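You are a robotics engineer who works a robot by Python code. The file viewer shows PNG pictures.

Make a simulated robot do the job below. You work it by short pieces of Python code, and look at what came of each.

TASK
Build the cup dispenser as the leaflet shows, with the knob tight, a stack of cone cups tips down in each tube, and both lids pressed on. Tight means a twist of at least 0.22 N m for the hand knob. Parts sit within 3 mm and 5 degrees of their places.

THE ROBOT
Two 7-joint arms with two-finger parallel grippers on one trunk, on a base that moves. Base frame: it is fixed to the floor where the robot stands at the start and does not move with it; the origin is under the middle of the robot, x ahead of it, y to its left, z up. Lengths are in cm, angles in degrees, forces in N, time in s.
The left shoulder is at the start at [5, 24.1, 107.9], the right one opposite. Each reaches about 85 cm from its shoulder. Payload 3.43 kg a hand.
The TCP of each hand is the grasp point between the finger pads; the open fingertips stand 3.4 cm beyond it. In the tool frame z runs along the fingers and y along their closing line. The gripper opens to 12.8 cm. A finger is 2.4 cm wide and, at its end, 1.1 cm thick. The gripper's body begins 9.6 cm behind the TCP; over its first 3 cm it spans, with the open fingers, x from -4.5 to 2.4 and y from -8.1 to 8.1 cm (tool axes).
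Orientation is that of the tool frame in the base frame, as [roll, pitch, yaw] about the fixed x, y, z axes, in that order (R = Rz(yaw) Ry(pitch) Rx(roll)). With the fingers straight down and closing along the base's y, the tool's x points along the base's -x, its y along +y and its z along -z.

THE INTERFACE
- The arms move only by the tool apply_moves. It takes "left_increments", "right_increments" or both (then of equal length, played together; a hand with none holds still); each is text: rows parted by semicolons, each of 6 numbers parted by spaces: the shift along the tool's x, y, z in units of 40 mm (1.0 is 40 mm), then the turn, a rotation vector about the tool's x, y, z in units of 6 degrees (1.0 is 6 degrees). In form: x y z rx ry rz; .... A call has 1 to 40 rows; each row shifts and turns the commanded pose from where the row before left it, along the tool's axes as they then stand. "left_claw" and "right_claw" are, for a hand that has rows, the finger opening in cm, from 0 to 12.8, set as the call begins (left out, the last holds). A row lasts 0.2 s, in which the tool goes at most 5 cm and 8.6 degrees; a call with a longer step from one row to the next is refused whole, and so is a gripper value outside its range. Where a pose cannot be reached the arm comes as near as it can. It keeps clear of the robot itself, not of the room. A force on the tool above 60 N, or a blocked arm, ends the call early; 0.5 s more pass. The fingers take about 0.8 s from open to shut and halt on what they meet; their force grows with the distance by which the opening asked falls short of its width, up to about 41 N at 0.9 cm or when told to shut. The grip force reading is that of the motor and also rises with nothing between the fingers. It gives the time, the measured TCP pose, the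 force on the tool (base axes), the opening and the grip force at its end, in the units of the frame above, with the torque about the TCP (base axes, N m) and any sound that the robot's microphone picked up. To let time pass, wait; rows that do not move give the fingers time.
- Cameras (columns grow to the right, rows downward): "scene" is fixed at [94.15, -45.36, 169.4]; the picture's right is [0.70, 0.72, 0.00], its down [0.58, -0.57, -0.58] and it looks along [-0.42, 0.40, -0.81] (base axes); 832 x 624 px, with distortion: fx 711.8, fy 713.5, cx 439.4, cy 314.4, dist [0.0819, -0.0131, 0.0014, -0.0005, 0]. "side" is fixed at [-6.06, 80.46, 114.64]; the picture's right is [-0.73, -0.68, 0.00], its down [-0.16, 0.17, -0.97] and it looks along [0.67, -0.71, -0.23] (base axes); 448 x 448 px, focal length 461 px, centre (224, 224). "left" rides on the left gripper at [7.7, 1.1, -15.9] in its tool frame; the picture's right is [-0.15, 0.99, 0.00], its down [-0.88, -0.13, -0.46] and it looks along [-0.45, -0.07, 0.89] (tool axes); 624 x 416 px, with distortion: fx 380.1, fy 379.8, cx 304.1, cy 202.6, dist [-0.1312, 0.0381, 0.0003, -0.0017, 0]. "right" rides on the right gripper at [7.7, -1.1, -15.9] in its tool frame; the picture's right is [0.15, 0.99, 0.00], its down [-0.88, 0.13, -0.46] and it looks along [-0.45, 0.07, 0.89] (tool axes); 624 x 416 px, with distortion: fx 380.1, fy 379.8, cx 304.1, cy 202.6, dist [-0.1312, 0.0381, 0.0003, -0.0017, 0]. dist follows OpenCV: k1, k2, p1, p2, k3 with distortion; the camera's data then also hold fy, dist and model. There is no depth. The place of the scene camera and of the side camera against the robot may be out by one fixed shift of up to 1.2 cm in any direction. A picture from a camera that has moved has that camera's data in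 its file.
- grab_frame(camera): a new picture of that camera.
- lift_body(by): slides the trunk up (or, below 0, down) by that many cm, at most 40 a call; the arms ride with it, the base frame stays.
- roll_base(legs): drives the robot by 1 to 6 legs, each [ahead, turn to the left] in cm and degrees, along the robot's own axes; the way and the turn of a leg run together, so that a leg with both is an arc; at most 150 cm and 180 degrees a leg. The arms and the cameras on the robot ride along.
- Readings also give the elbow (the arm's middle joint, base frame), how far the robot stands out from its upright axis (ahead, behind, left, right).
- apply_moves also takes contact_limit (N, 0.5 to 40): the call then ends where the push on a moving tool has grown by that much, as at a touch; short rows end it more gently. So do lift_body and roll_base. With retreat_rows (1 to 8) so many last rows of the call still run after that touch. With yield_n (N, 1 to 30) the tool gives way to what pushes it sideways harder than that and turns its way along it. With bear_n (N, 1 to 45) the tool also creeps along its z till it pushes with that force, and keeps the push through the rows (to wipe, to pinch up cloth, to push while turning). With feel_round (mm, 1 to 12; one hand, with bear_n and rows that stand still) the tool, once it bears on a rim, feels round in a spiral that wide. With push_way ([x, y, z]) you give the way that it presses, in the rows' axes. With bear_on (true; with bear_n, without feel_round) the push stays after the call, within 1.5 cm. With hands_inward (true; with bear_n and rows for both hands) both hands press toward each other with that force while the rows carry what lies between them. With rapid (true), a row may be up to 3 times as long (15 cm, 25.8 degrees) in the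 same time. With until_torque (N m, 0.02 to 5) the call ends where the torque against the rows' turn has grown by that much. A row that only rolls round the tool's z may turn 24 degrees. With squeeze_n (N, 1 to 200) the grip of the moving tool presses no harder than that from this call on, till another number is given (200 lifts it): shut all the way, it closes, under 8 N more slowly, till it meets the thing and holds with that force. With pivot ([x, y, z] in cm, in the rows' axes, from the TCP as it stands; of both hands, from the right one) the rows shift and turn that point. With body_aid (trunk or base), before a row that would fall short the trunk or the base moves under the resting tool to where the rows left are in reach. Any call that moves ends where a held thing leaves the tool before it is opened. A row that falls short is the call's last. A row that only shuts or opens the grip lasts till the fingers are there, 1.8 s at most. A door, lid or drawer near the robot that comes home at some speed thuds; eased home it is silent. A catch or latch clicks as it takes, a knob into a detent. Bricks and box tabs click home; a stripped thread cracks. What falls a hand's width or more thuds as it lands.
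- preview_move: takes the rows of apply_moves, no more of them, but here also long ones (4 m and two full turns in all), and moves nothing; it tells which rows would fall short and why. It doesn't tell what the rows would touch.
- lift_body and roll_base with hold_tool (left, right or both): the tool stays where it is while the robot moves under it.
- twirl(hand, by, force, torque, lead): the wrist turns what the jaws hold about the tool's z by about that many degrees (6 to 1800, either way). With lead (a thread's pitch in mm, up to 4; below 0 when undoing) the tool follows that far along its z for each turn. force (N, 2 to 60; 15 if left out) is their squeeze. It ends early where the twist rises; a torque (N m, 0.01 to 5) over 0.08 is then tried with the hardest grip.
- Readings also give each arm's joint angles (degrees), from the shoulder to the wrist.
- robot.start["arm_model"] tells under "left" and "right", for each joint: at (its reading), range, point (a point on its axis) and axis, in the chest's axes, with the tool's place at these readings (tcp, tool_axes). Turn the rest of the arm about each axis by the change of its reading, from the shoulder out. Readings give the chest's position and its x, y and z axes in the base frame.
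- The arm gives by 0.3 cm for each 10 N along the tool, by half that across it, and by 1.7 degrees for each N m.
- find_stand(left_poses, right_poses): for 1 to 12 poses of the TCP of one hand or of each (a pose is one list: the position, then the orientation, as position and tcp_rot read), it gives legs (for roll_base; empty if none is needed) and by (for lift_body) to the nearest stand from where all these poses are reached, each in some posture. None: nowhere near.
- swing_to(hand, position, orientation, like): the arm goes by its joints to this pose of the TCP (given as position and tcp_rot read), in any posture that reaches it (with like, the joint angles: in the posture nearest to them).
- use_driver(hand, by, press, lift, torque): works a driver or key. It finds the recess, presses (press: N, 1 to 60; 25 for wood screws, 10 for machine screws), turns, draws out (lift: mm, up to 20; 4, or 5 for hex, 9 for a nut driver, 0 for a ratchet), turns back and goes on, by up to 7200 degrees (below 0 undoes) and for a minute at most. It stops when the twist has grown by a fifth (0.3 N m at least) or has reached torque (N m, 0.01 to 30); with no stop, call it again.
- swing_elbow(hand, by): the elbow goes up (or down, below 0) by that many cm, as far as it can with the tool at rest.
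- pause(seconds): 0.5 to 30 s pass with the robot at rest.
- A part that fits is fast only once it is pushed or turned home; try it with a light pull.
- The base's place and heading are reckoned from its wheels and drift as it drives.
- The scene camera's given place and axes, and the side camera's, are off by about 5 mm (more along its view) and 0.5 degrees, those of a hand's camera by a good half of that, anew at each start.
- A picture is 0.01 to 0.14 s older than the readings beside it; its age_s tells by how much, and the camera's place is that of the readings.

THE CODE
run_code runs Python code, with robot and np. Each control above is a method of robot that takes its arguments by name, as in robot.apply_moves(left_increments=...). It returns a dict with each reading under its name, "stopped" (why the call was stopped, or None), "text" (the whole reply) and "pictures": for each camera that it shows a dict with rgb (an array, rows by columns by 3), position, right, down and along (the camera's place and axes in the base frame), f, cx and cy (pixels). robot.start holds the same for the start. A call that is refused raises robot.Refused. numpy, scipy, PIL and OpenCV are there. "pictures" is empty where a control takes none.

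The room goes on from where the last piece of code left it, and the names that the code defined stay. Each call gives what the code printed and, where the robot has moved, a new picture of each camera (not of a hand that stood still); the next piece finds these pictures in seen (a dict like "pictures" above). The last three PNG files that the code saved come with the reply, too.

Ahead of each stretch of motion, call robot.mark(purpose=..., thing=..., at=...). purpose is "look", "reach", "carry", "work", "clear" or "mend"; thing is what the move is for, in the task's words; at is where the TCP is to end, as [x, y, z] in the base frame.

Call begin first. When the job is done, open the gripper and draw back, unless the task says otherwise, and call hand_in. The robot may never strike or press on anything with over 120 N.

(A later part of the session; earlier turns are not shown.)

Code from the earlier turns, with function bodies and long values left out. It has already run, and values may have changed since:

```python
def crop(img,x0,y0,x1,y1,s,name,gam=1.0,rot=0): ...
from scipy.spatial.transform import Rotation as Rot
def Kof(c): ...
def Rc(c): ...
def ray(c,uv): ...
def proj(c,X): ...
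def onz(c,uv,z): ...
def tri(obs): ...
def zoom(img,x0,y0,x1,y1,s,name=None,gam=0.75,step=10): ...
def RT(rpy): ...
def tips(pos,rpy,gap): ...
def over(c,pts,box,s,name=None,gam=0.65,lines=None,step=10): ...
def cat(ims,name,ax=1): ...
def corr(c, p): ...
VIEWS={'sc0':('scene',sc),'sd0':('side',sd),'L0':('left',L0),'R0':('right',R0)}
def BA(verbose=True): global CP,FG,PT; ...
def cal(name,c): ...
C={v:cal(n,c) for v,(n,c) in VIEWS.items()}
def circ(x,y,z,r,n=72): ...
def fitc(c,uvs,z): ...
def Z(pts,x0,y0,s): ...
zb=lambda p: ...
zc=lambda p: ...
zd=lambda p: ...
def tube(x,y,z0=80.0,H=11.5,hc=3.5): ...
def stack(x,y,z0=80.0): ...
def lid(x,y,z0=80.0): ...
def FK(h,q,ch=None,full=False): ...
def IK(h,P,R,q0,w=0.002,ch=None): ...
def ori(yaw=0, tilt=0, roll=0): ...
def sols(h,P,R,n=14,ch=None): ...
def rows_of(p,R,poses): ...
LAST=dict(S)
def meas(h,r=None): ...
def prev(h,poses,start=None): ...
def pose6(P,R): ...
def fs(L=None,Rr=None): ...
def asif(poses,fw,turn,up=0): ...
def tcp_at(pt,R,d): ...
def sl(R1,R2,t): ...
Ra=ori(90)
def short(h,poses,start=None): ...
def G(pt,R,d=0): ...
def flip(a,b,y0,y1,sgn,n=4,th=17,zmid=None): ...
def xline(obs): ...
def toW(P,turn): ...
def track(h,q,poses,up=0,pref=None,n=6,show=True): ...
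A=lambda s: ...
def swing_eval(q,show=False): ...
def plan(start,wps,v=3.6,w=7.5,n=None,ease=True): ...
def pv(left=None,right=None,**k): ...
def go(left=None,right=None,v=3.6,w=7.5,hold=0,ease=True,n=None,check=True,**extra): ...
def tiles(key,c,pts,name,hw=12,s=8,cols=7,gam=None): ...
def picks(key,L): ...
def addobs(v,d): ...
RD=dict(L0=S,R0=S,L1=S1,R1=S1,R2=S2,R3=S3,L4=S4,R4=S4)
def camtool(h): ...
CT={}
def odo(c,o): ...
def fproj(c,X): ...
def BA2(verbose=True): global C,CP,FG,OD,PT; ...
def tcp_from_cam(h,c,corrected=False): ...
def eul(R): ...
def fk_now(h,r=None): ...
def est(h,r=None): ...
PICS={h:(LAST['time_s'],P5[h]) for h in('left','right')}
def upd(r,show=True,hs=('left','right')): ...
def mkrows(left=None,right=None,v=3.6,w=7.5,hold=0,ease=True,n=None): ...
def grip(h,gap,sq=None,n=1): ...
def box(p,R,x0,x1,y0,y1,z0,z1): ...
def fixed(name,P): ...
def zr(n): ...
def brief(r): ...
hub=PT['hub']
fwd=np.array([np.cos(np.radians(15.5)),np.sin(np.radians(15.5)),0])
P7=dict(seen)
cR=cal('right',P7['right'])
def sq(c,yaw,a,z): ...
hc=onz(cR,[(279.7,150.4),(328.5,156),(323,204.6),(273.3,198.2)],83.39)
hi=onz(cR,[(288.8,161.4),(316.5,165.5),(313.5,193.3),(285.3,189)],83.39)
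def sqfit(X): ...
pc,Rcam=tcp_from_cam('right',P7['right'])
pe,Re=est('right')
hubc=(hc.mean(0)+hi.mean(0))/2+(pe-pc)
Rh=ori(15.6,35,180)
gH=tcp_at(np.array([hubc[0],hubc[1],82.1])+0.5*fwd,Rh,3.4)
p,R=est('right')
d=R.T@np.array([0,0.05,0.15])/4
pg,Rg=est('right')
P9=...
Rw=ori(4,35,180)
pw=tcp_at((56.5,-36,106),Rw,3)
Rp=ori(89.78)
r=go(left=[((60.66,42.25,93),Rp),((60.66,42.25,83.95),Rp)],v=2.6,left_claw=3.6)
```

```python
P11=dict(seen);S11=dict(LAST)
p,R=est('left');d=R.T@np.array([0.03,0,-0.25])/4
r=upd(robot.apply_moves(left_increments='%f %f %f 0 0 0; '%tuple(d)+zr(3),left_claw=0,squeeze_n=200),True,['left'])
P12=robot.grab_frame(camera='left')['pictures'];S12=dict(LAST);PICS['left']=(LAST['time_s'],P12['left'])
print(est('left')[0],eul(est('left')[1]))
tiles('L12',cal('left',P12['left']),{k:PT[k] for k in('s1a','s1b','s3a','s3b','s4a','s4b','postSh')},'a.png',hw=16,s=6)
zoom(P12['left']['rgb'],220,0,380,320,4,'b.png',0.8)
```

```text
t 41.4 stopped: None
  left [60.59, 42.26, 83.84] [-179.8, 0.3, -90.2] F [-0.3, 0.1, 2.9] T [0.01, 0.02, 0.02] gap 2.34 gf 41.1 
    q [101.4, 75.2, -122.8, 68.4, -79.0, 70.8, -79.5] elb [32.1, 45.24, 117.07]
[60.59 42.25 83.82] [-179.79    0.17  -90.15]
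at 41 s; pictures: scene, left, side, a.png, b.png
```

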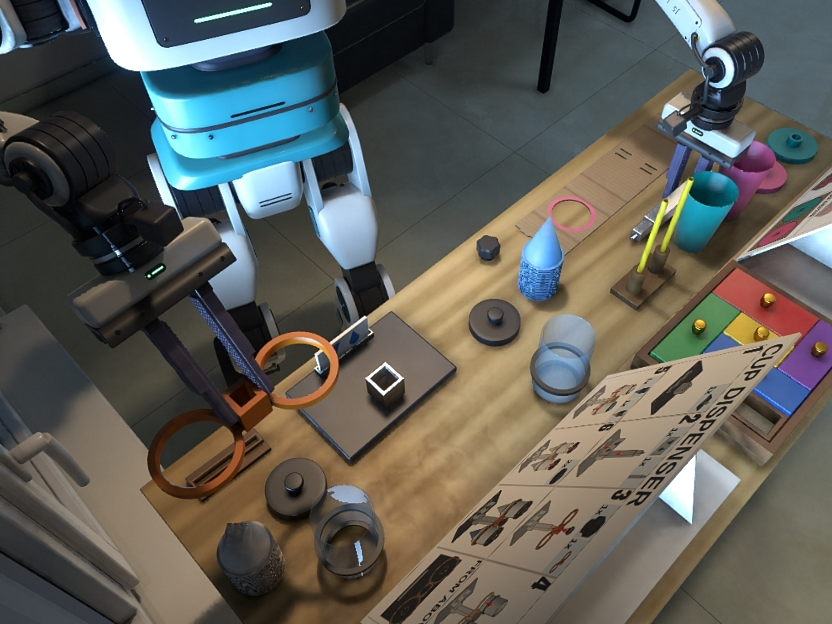

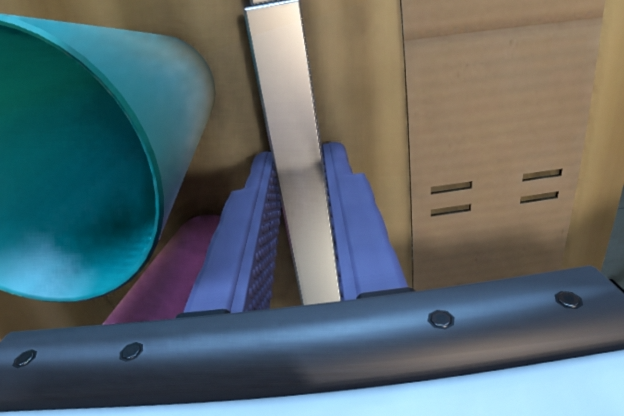

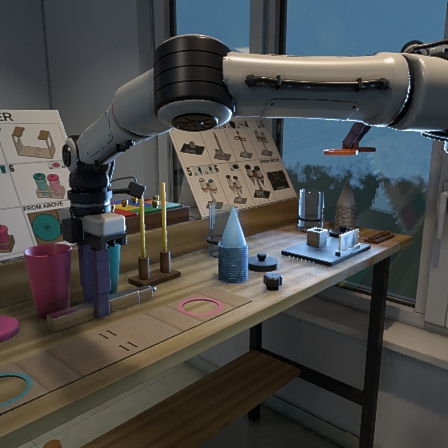

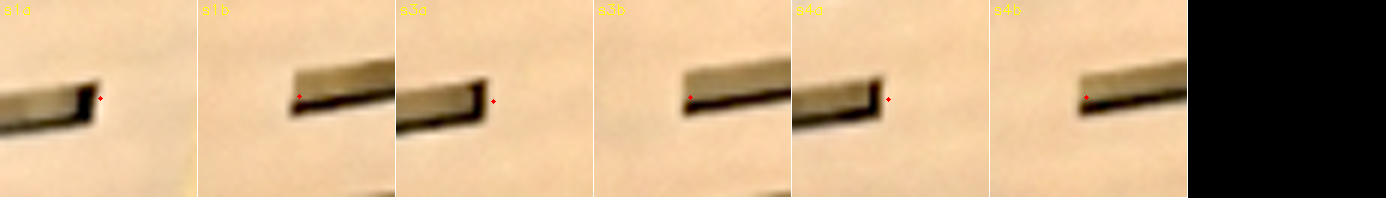

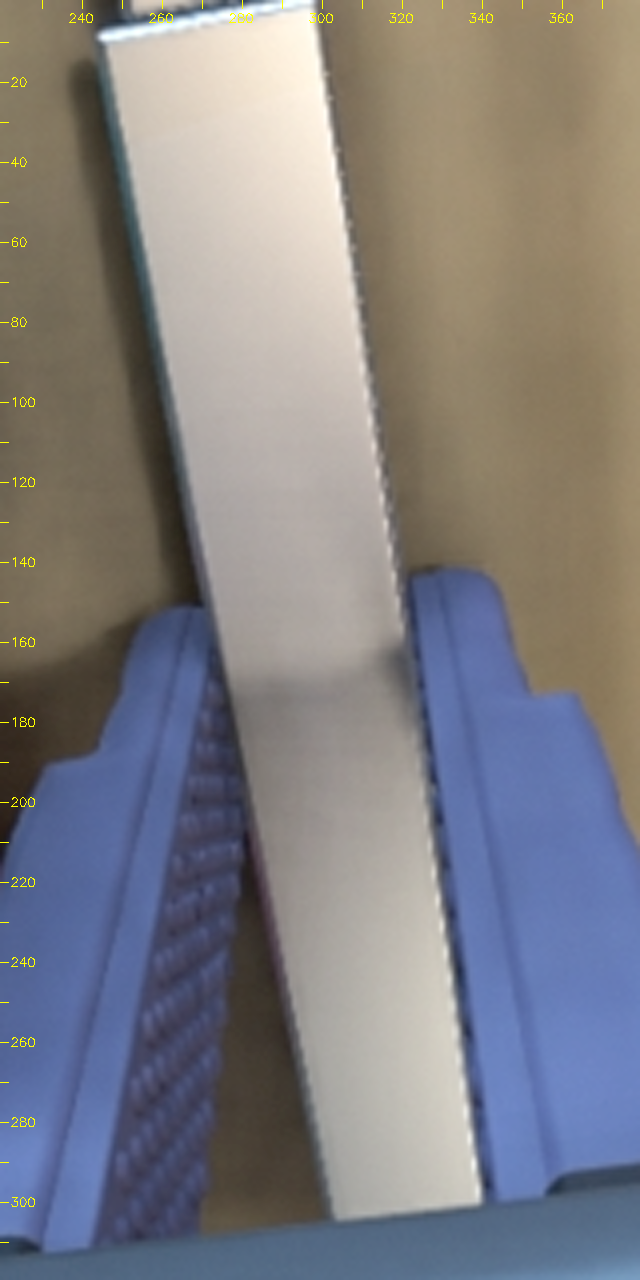

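```python
VIEWS.update(L12=('left',P12['left']));RD.update(L12=S12)
addobs('L12',picks('L12',[(97,102),(293,94),(486,100),(684,94),(882,98),(1080,96)]))
BA2(False);pl,Rl=tcp_from_cam('left',C['L12'],True);print(pl,eul(Rl),PT['postA'],PT['s3a'])
ctL=corr(CT['left'],CP['left'])
for zt in(1.3,1.5,1.7):print(zt,onz(ctL,[(244.3,8),(299.3,0.5),(302.8,304),(340.5,300)],zt).round(2).tolist())
sock=np.mean([PT[k] for k in('sA','sB','sC','sD')],0);print(sock,sqfit(np.array([PT[k] for k in('sA','sB','sC','sD')])))
Rb=ori(0.7,90,180);pin=tcp_at((sock[0],sock[1],94.7),Rb,2.65)
pg,Rg=est('left')
wp=[(pg+[-.4,0,4],Rg),((57,41,101),Ra),((53,25,108),sl(Ra,Rb,.15)),((54,5,110),sl(Ra,Rb,.5)),((53,-12,105),sl(Ra,Rb,.85)),(pin+[0,0,3.5],Rb),(pin,Rb)]
robot.mark(purpose='carry',thing='post',at=list(pin-[0,0,4.4]))
r=go(left=wp)
print(est('left')[0],(est('left')[1]).round(3))
```

```text
[60.55 42.31 83.86] [-179.81    0.09  -90.15] [59.58 50.64 82.26] [51.16 44.8  80.22]
1.3 [[8.09, -1.07, 1.3], [8.02, 1.17, 1.3], [-7.61, -1.04, 1.3], [-7.64, 1.16, 1.3]]
1.5 [[8.09, -1.1, 1.5], [8.03, 1.17, 1.5], [-7.79, -1.07, 1.5], [-7.83, 1.16, 1.5]]
1.7 [[8.1, -1.13, 1.7], [8.03, 1.16, 1.7], [-7.97, -1.09, 1.7], [-8.01, 1.16, 1.7]]
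[ 54.19 -17.39  85.34] (array([ 54.19, -17.39,  85.34]), np.float64(0.6031739454483627), np.float64(3.72358786947969))
t 47.3 stopped: None
  left [51.46, -17.43, 94.99] [162.1, -89.8, 18.4] F [-0.2, 0.5, -2.9] T [-0.03, 0.11, 0.02] gap 2.34 gf 40.7 
    q [92.8, -15.5, -134.0, 89.2, -151.4, 112.2, 139.5] elb [37.18, 1.68, 116.32]
[ 51.48 -17.37  94.99] [[ 0.    0.01  1.  ]
 [ 0.   -1.    0.01]
 [ 1.    0.   -0.  ]]
at 47 s; pictures: scene, left, side
```

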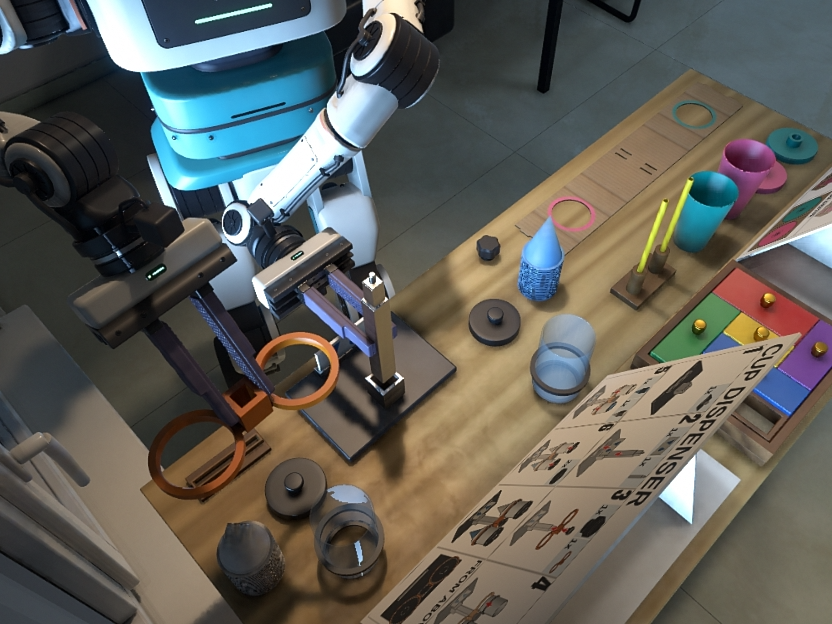

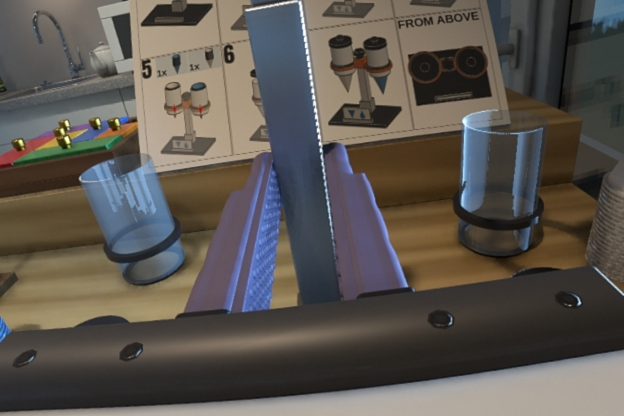

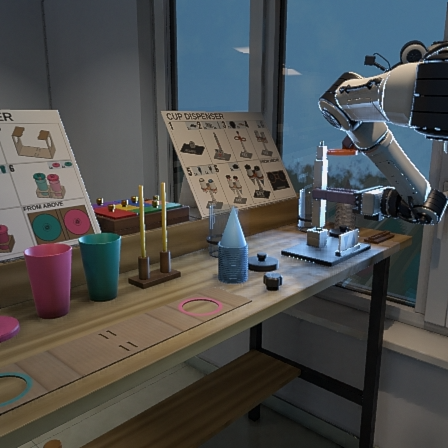

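```python
P13=dict(seen);P13['right']=robot.grab_frame(camera='right')['pictures']['right'];S13=dict(LAST)
p,R=est('left')
def postbox(p,R,zc=2.68,yc=0.04): return box(p,R,-8.4,8.05,yc-1.2,yc+1.2,zc-1.2,zc+1.2)
LN=postbox(p,R)+[np.array([PT[k] for k in('sA','sB','sC','sD','sA')])]
cat([over(fixed('scene',P13),None,(350,265,415,410),8,None,0.6,LN),zoom(P13['scene']['rgb'],355,345,415,410,14,None,0.55)],'a.png')
cR=cal('right',P13['right'])
cat([over(fixed('side',P13),None,(295,135,345,255),9,None,0.8,LN),zoom(P13['side']['rgb'],300,205,335,255,16,None,0.9)],'b.png')
cat([over(cR,None,(0,140,150,250),6,None,0.55,LN),zoom(cR['rgb'],70,165,150,235,9,None,0.55)],'c.png')
print(p+R@[-8.4,.04,2.68],R.round(4))
```

```text
[ 54.13 -17.4   86.58] [[ 0.    0.01  1.  ]
 [ 0.   -1.    0.01]
 [ 1.    0.   -0.  ]]
at 47 s; pictures: a.png, b.png, c.png
```

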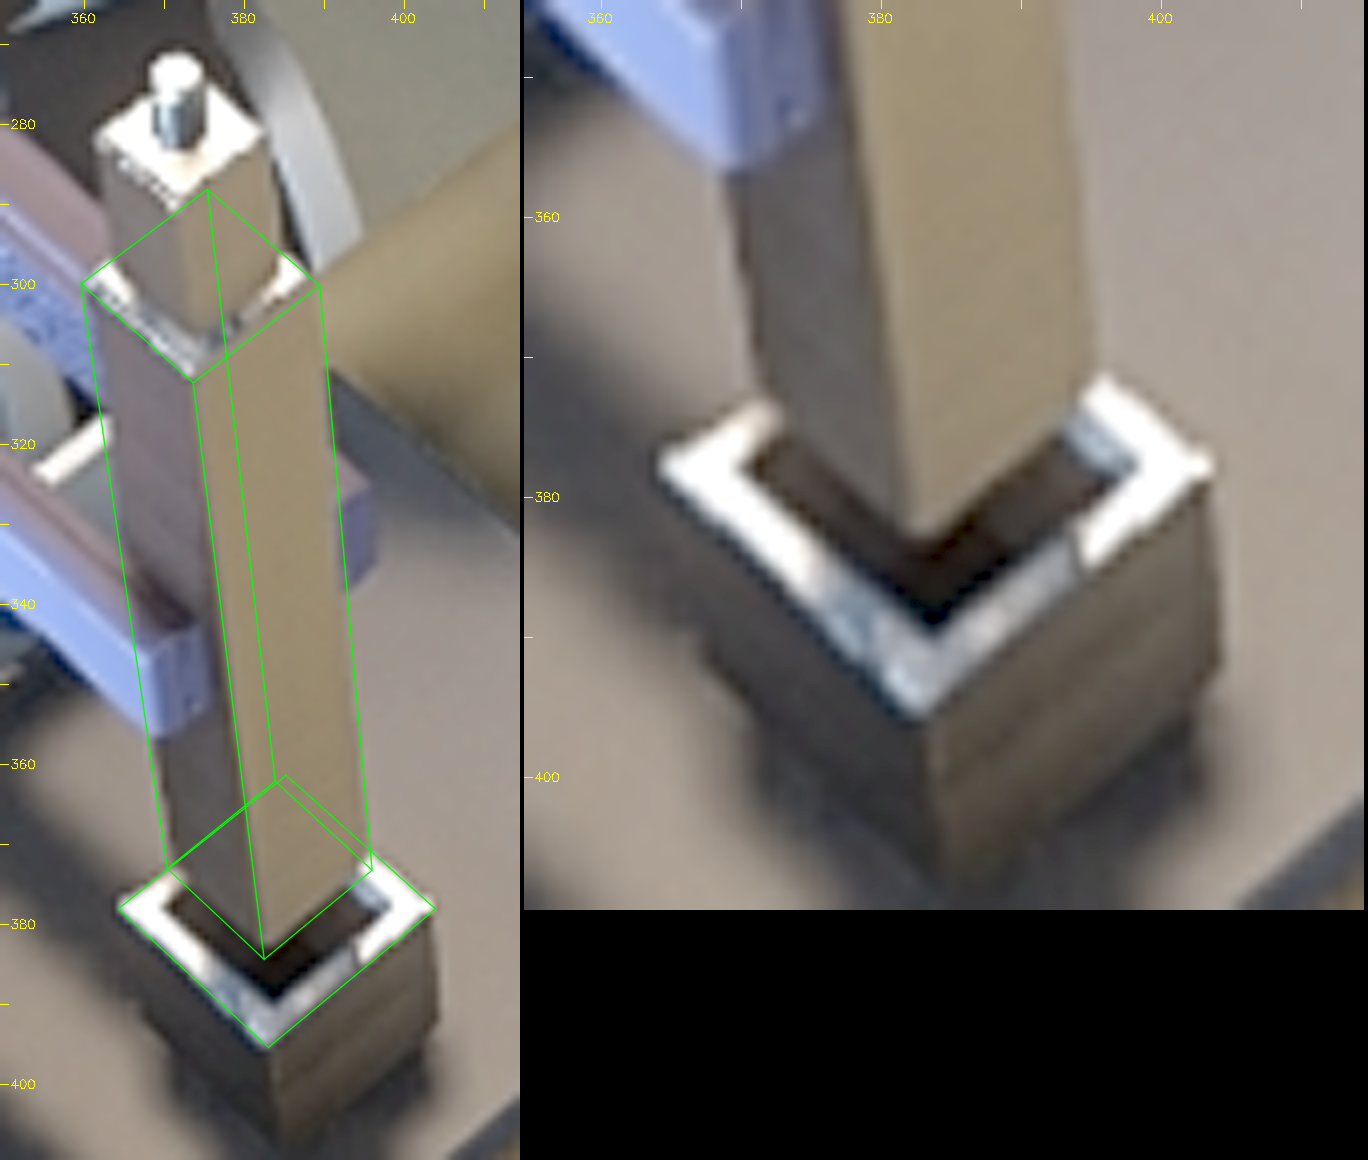

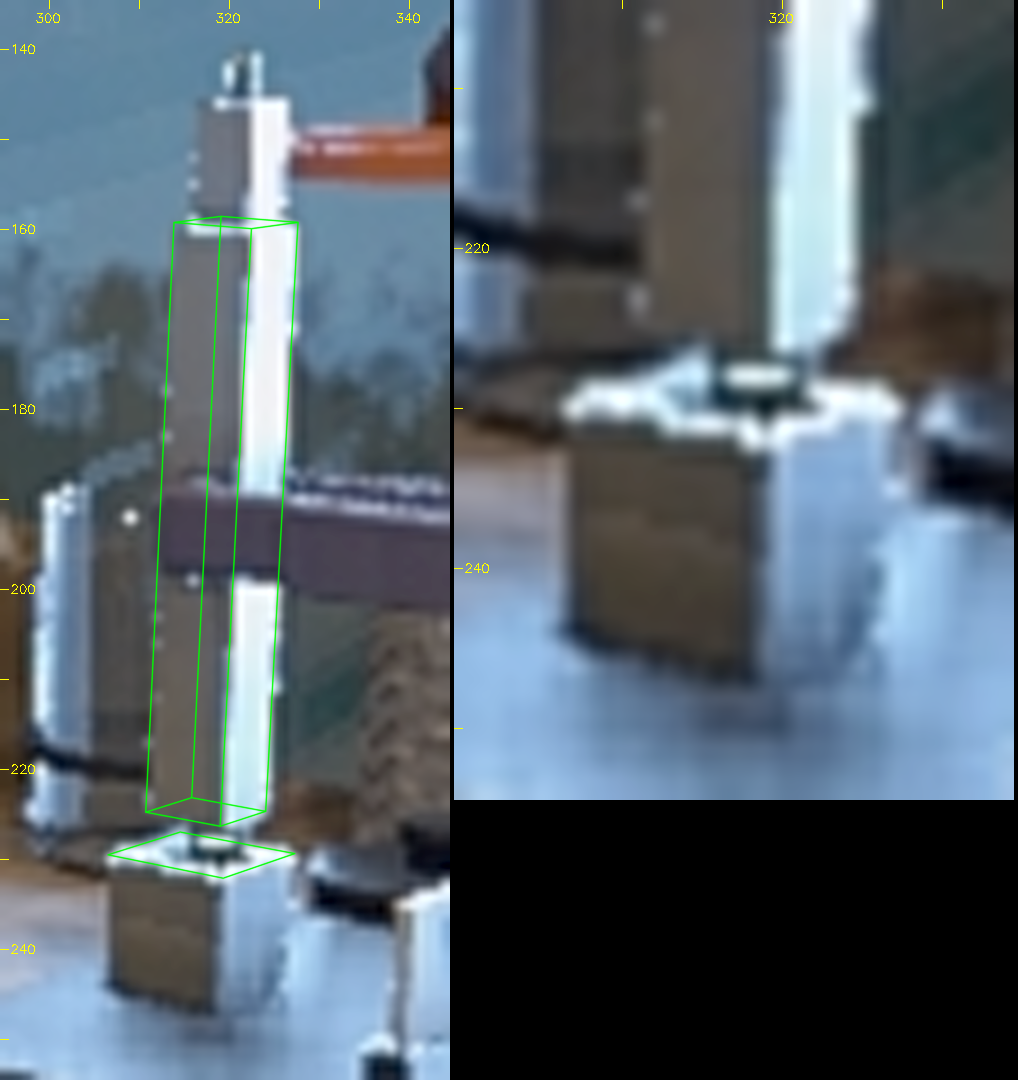

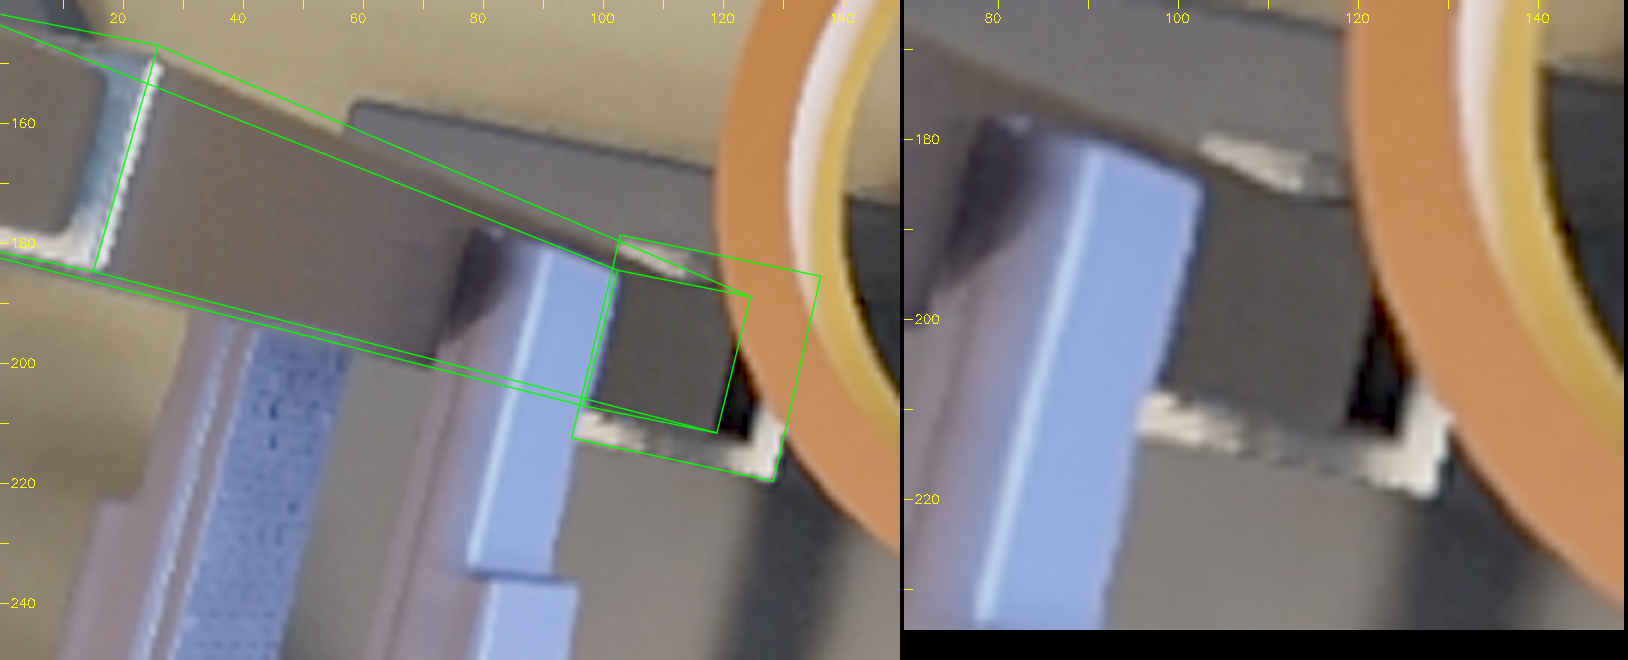

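```python
p,R=est('left');Rb=ori(0.6,90,180)
foot=p+R@[-8.4,.04,2.68];tgt=np.array([sock[0]+0.03,sock[1],0])-Rb@[-8.4,.04,2.68]
print(tgt)
r=go(left=[((tgt[0],tgt[1],94.3),Rb),((tgt[0],tgt[1],89.2),Rb)],v=0.5,ease=False,contact_limit=12)
if r: brief(r);p,R=est('left');print(p,p+R@[-8.4,.04,2.68])
```

```text
[ 51.54 -17.38   8.4 ]
t 50.5 stopped: stopped in row 12 (left hand): the force on the tool changed by as much as was asked; the commanded pose now lies on the row's line, as far along as the tool got
  left [51.58, -17.38, 89.76] [89.3, -89.8, 91.2] F [-1.3, -1.9, -0.7] T [-0.04, 0.09, -0.02] gap 2.34 gf 40.8 
    q [84.8, -17.5, -138.6, 81.2, -154.4, 110.2, 141.7] elb [36.35, 0.85, 111.92]
['time_s: 50.5', "left joints allow a turn about the tool's z of: [0.0, -30.0]", "stopped in row 12 (left hand): the force on the tool changed by as much as was asked; the commanded pose now lies on the row's line, as far along as the tool got"]
[ 51.63 -17.37  89.83] [ 54.32 -17.42  81.43]
at 51 s; pictures: scene, left, side
```

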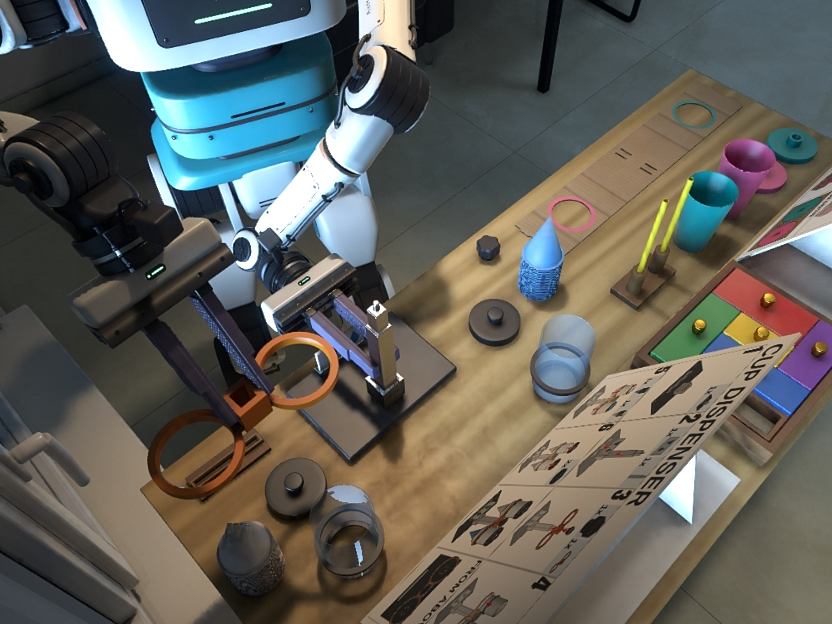

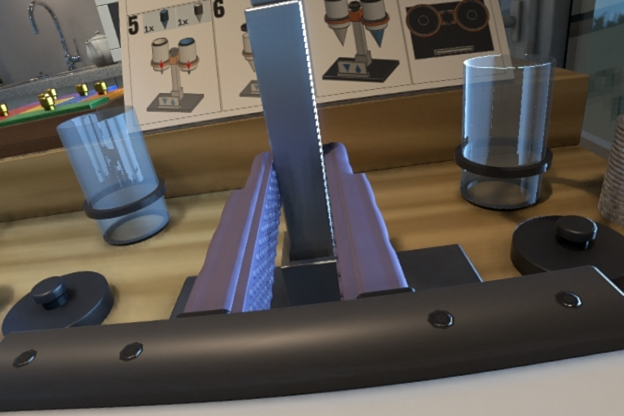

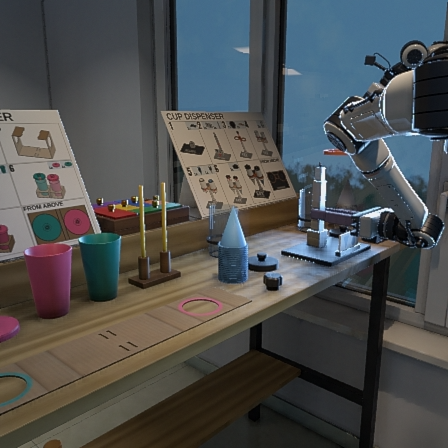

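```python
P14=dict(seen);S14=dict(LAST)
robot.mark(purpose='work',thing='post',at=[51.6,-17.38,89.7])
r=upd(robot.apply_moves(left_increments=zr(6),bear_n=25,push_way=[-1,0,0]),True,['left']);brief(r)
p,R=est('left');print(p,p+R@[-8.4,.04,2.68])
```

```text
t 51.9 stopped: None
  left [51.6, -17.44, 89.69] [11.4, -88.5, 169.2] F [-4.4, -2.0, 22.1] T [0.1, -0.1, -0.1] gap 2.34 gf 41.1 
    q [83.6, -18.0, -139.6, 79.6, -155.4, 110.6, 141.9] elb [36.02, 1.01, 111.05]
['time_s: 51.9', 'left_mean force: [-4.02, -2.14, 17.37]', 'right_mean force: [0.0, 0.08, -0.56]', "left joints allow a turn about the tool's z of: [0.0, -30.0]"]
[ 51.56 -17.46  89.7 ] [ 54.46 -17.52  81.37]
at 52 s; pictures: scene, left, side
```

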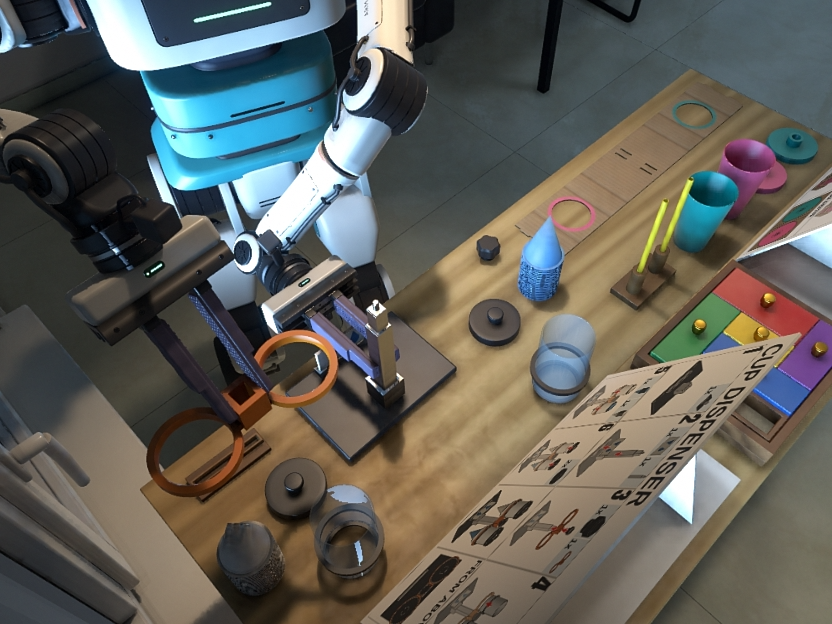

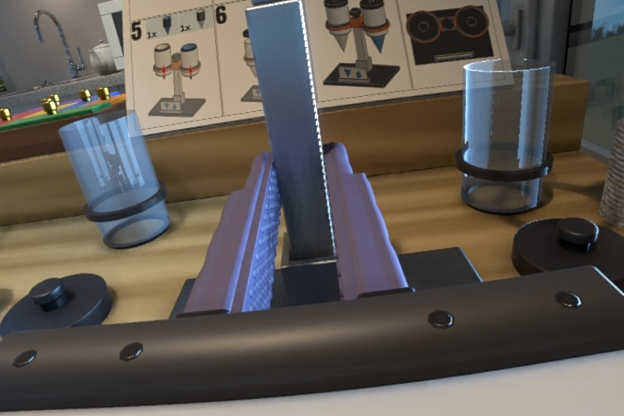

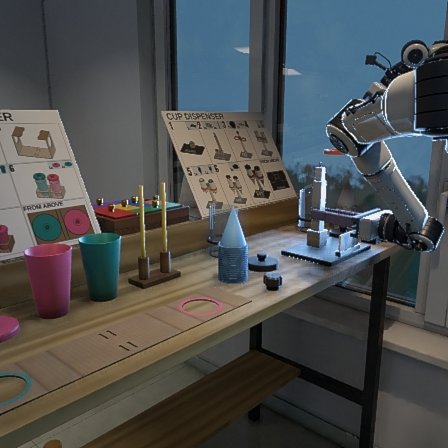

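```python
r=upd(robot.apply_moves(left_increments='0.12 0 0 0 0 0; 0.12 0 0 0 0 0; 0 0 0 0 0 0'),True,['left'])
p,R=est('left');print(p,p+R@[-8.4,.04,2.68],p+R@[8.05,.04,2.68])
cat([zoom(P9['right']['rgb'],265,128,355,225,8,None,0.55),zoom(P13['right']['rgb'],265,128,355,225,8,None,0.55)],'a.png')
```

```text
t 52.8 stopped: None
  left [51.61, -17.4, 89.8] [11.3, -89.1, 169.3] F [2.3, -3.8, 3.3] T [-0.11, -0.27, -0.1] gap 2.34 gf 41.3 
    q [84.1, -17.9, -139.1, 80.3, -154.9, 110.6, 141.7] elb [36.44, 0.85, 111.7]
[ 51.58 -17.47  89.72] [ 54.38 -17.51  81.36] [ 54.14 -17.46  97.8 ]
at 53 s; pictures: scene, side, a.png
```

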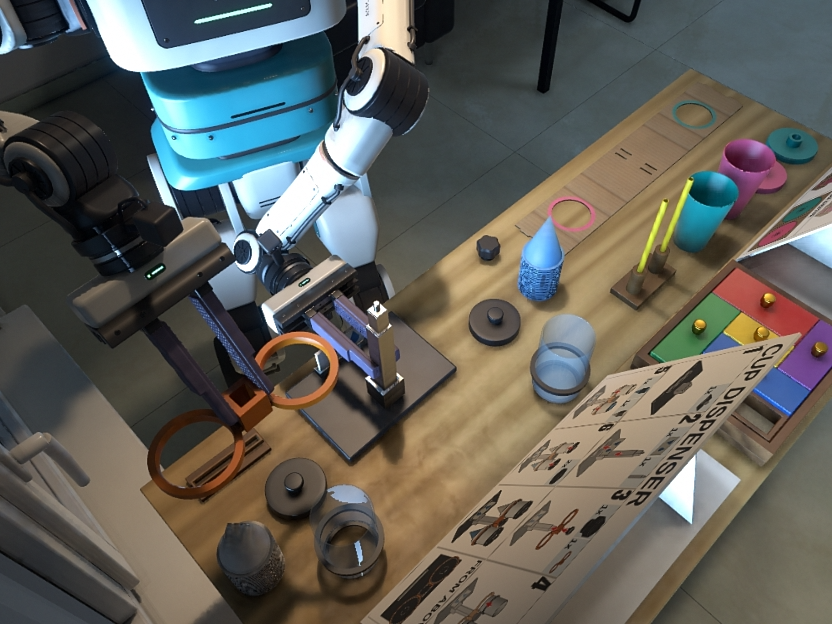

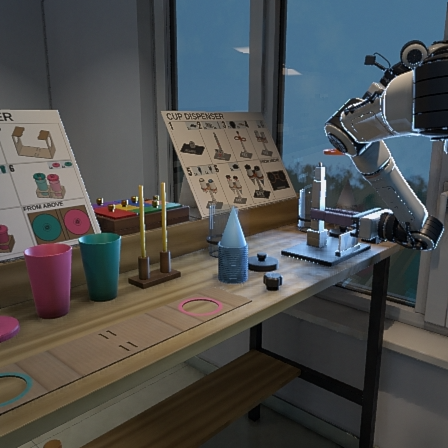

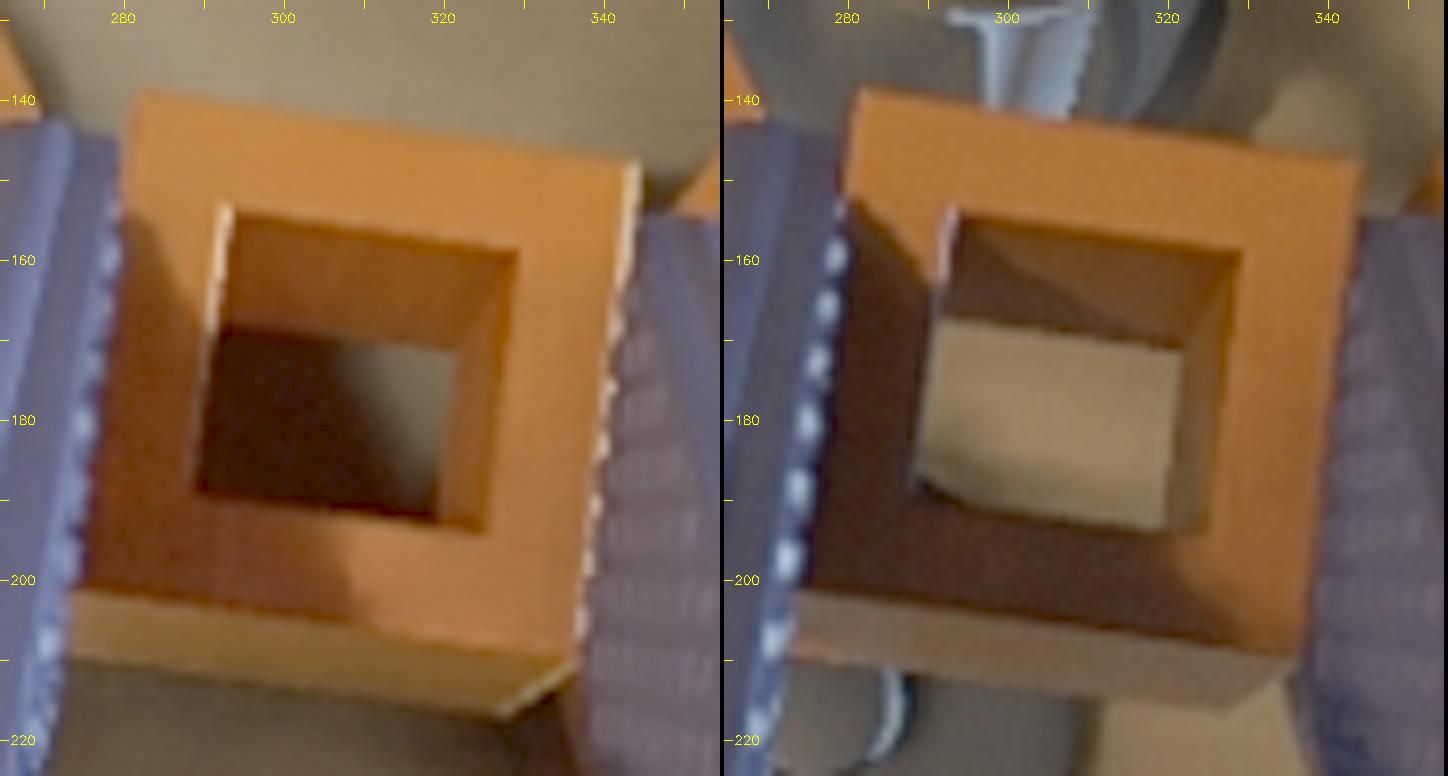

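```python
P15=dict(seen)
cR9=cal('right',P9['right']);p9,R9=tcp_from_cam('right',P9['right']);print(p9,eul(R9))
ho=onz(cR9,[(281.5,138.3),(344.8,147.3),(337,210),(273.5,201)],83.39+p9[2]-84.87);hi=onz(cR9,[(292,153),(329,158.5),(325.3,194),(288,188.7)],83.39+p9[2]-84.87)
print(sqfit(ho),sqfit(hi))
hubT=R9.T@((ho.mean(0)+hi.mean(0))/2-p9);RhubT=R9.T@Rot.from_euler('z',(sqfit(ho)[1]+sqfit(hi)[1])/2,degrees=True).as_matrix();print(hubT)
p,R=est('left')
LN=postbox(p,R)+box(p,R,8.05,11.3,.04-.85,.04+.85,2.68-.85,2.68+.85)+[np.array([p+R@[11.3,.04,2.68],p+R@[12.6,.04,2.68]])]
cat([over(fixed('scene',P15),None,(355,290,410,400),9,None,0.8,LN),over(fixed('side',P15),None,(300,155,340,255),10,None,0.9,LN),zoom(P15['scene']['rgb'],360,295,400,345,14,None,1.2)],'a.png')
print(p+R@[11.3,.04,2.68])
```

```text
[ 66.29 -17.29  84.98] [-179.88  -35.31   15.54]
(array([ 67.67, -16.93,  83.5 ]), np.float64(15.599225949771101), np.float64(3.276967372351982)) (array([ 67.66, -16.88,  83.5 ]), np.float64(15.989654901383908), np.float64(1.8860772929494571))
[0.31 0.   2.03]
[ 54.09 -17.45 101.05]
at 53 s; pictures: a.png
```

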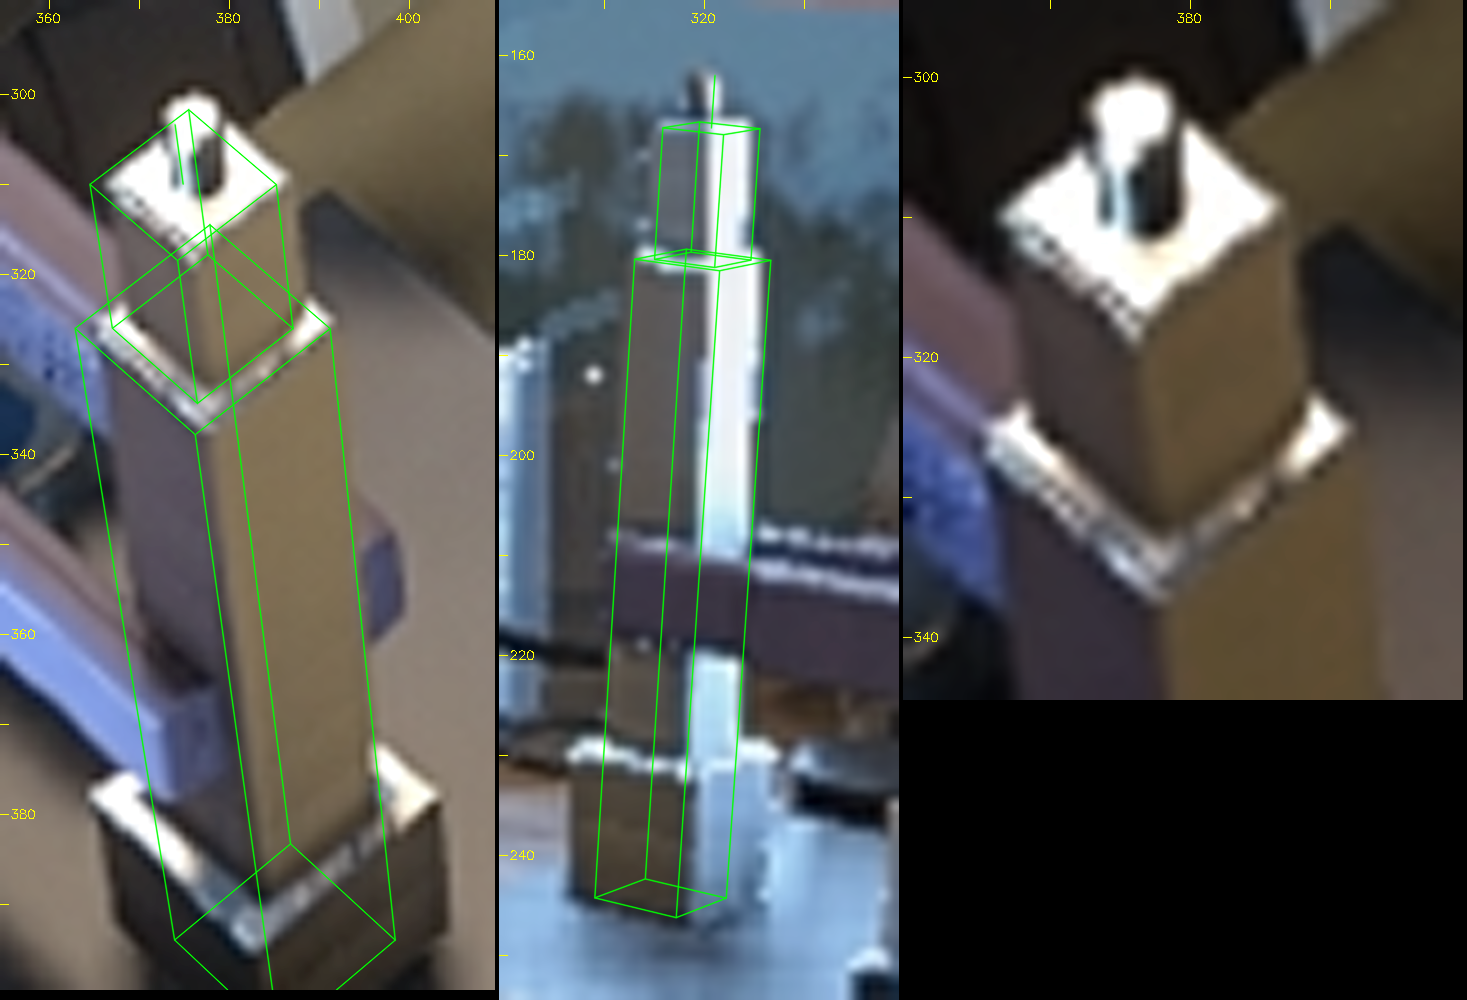

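```python
ten=tri([(C['sc0'],(376.4,309.4)),(C['sd0'],(320.0,166.7))]);print(ten,tri([(C['sc0'],(375.8,302.5)),(C['sd0'],(320.2,161.8))]))
ten=ten[0]
def hubpose(c,yaw):
    R=Rot.from_euler('z',yaw,degrees=True).as_matrix()@RhubT.T;return (np.array(c,float)-R@hubT,R)
tp=hubpose((ten[0],ten[1],106.3),0.6);print(tp[0])
robot.mark(purpose='carry',thing='ring bracket',at=list(hubpose((ten[0],ten[1],101.15),0.6)[0]))
r=go(right=[hubpose((54.6,-24,108.2),1.5),hubpose((ten[0],ten[1]-.4,107.3),0.6),tp],v=3)
```

```text
(array([ 54.23, -17.32, 101.19]), [[-0.1, -0.0], [-0.0, 0.0]]) (array([ 54.18, -17.23, 102.4 ]), [[0.1, 0.0], [0.0, -0.0]])
[ 52.8  -17.33 107.78]
t 55.0 stopped: None
  right [52.91, -17.29, 107.69] [-179.9, -35.4, 0.6] F [0.3, -0.2, -0.7] T [0.0, 0.04, -0.01] gap 3.2 gf 41.0 
    q [112.7, 17.1, -97.9, 93.3, 81.4, -68.1, -119.9] elb [20.04, -40.77, 127.15]
at 55 s; pictures: scene, right, left, side
```

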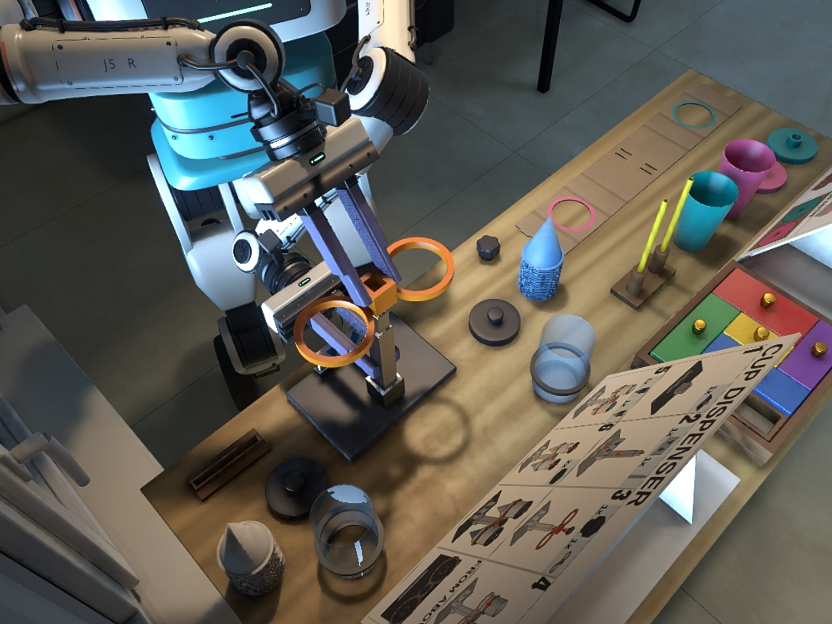

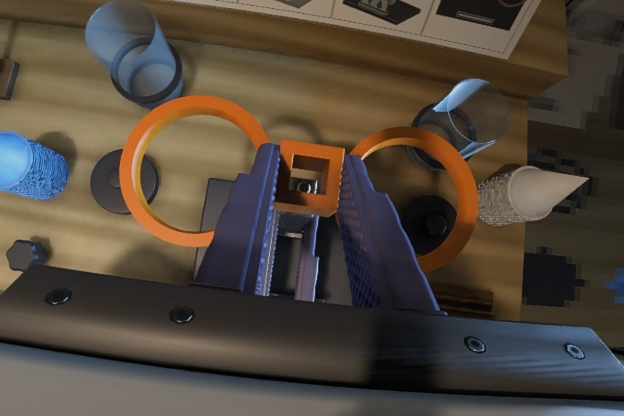

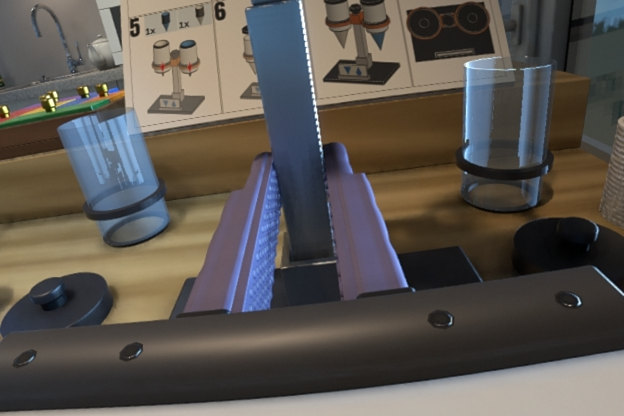

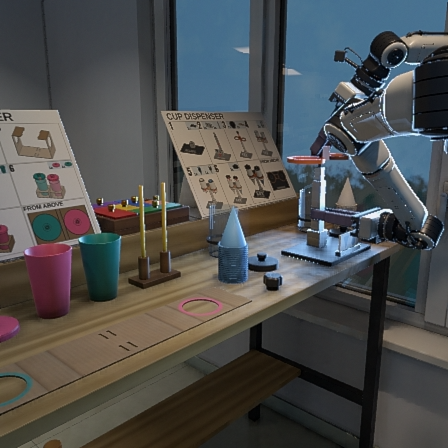

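```python
P16=dict(seen);S16=dict(LAST)
cR=cal('right',P16['right']);p,R=tcp_from_cam('right',P16['right']);hc=p+R@hubT;print(hc,est('right')[0]-p)
Rw=R@RhubT
LN=box(hc,Rw,-.94,.94,-.94,.94,-3.25,0)+[sq(hc+Rw@[0,0,-5],.6,.85,101.19),circ(*(hc+Rw@[0,0,-3.9])[:2],102.4,.3),sq(hc+Rw@[0,0,-8.3],.6,1.2,97.9)]
cat([over(cR,None,(268,135,345,240),9,None,0.6,LN),zoom(cR['rgb'],268,135,345,240,9,None,0.6)],'a.png')
LN=box(hc,Rw,-1.64,1.64,-1.64,1.64,-3.25,0)+[sq(hc,.6,.85,101.19)]
cat([over(fixed('scene',P16),None,(350,265,410,345),9,None,0.7,LN),over(fixed('side',P16),None,(283,135,350,190),12,None,0.8,LN)],'b.png')
```

```text
[ 54.48 -17.14 106.43] [-0.12 -0.19 -0.21]
at 55 s; pictures: a.png, b.png
```

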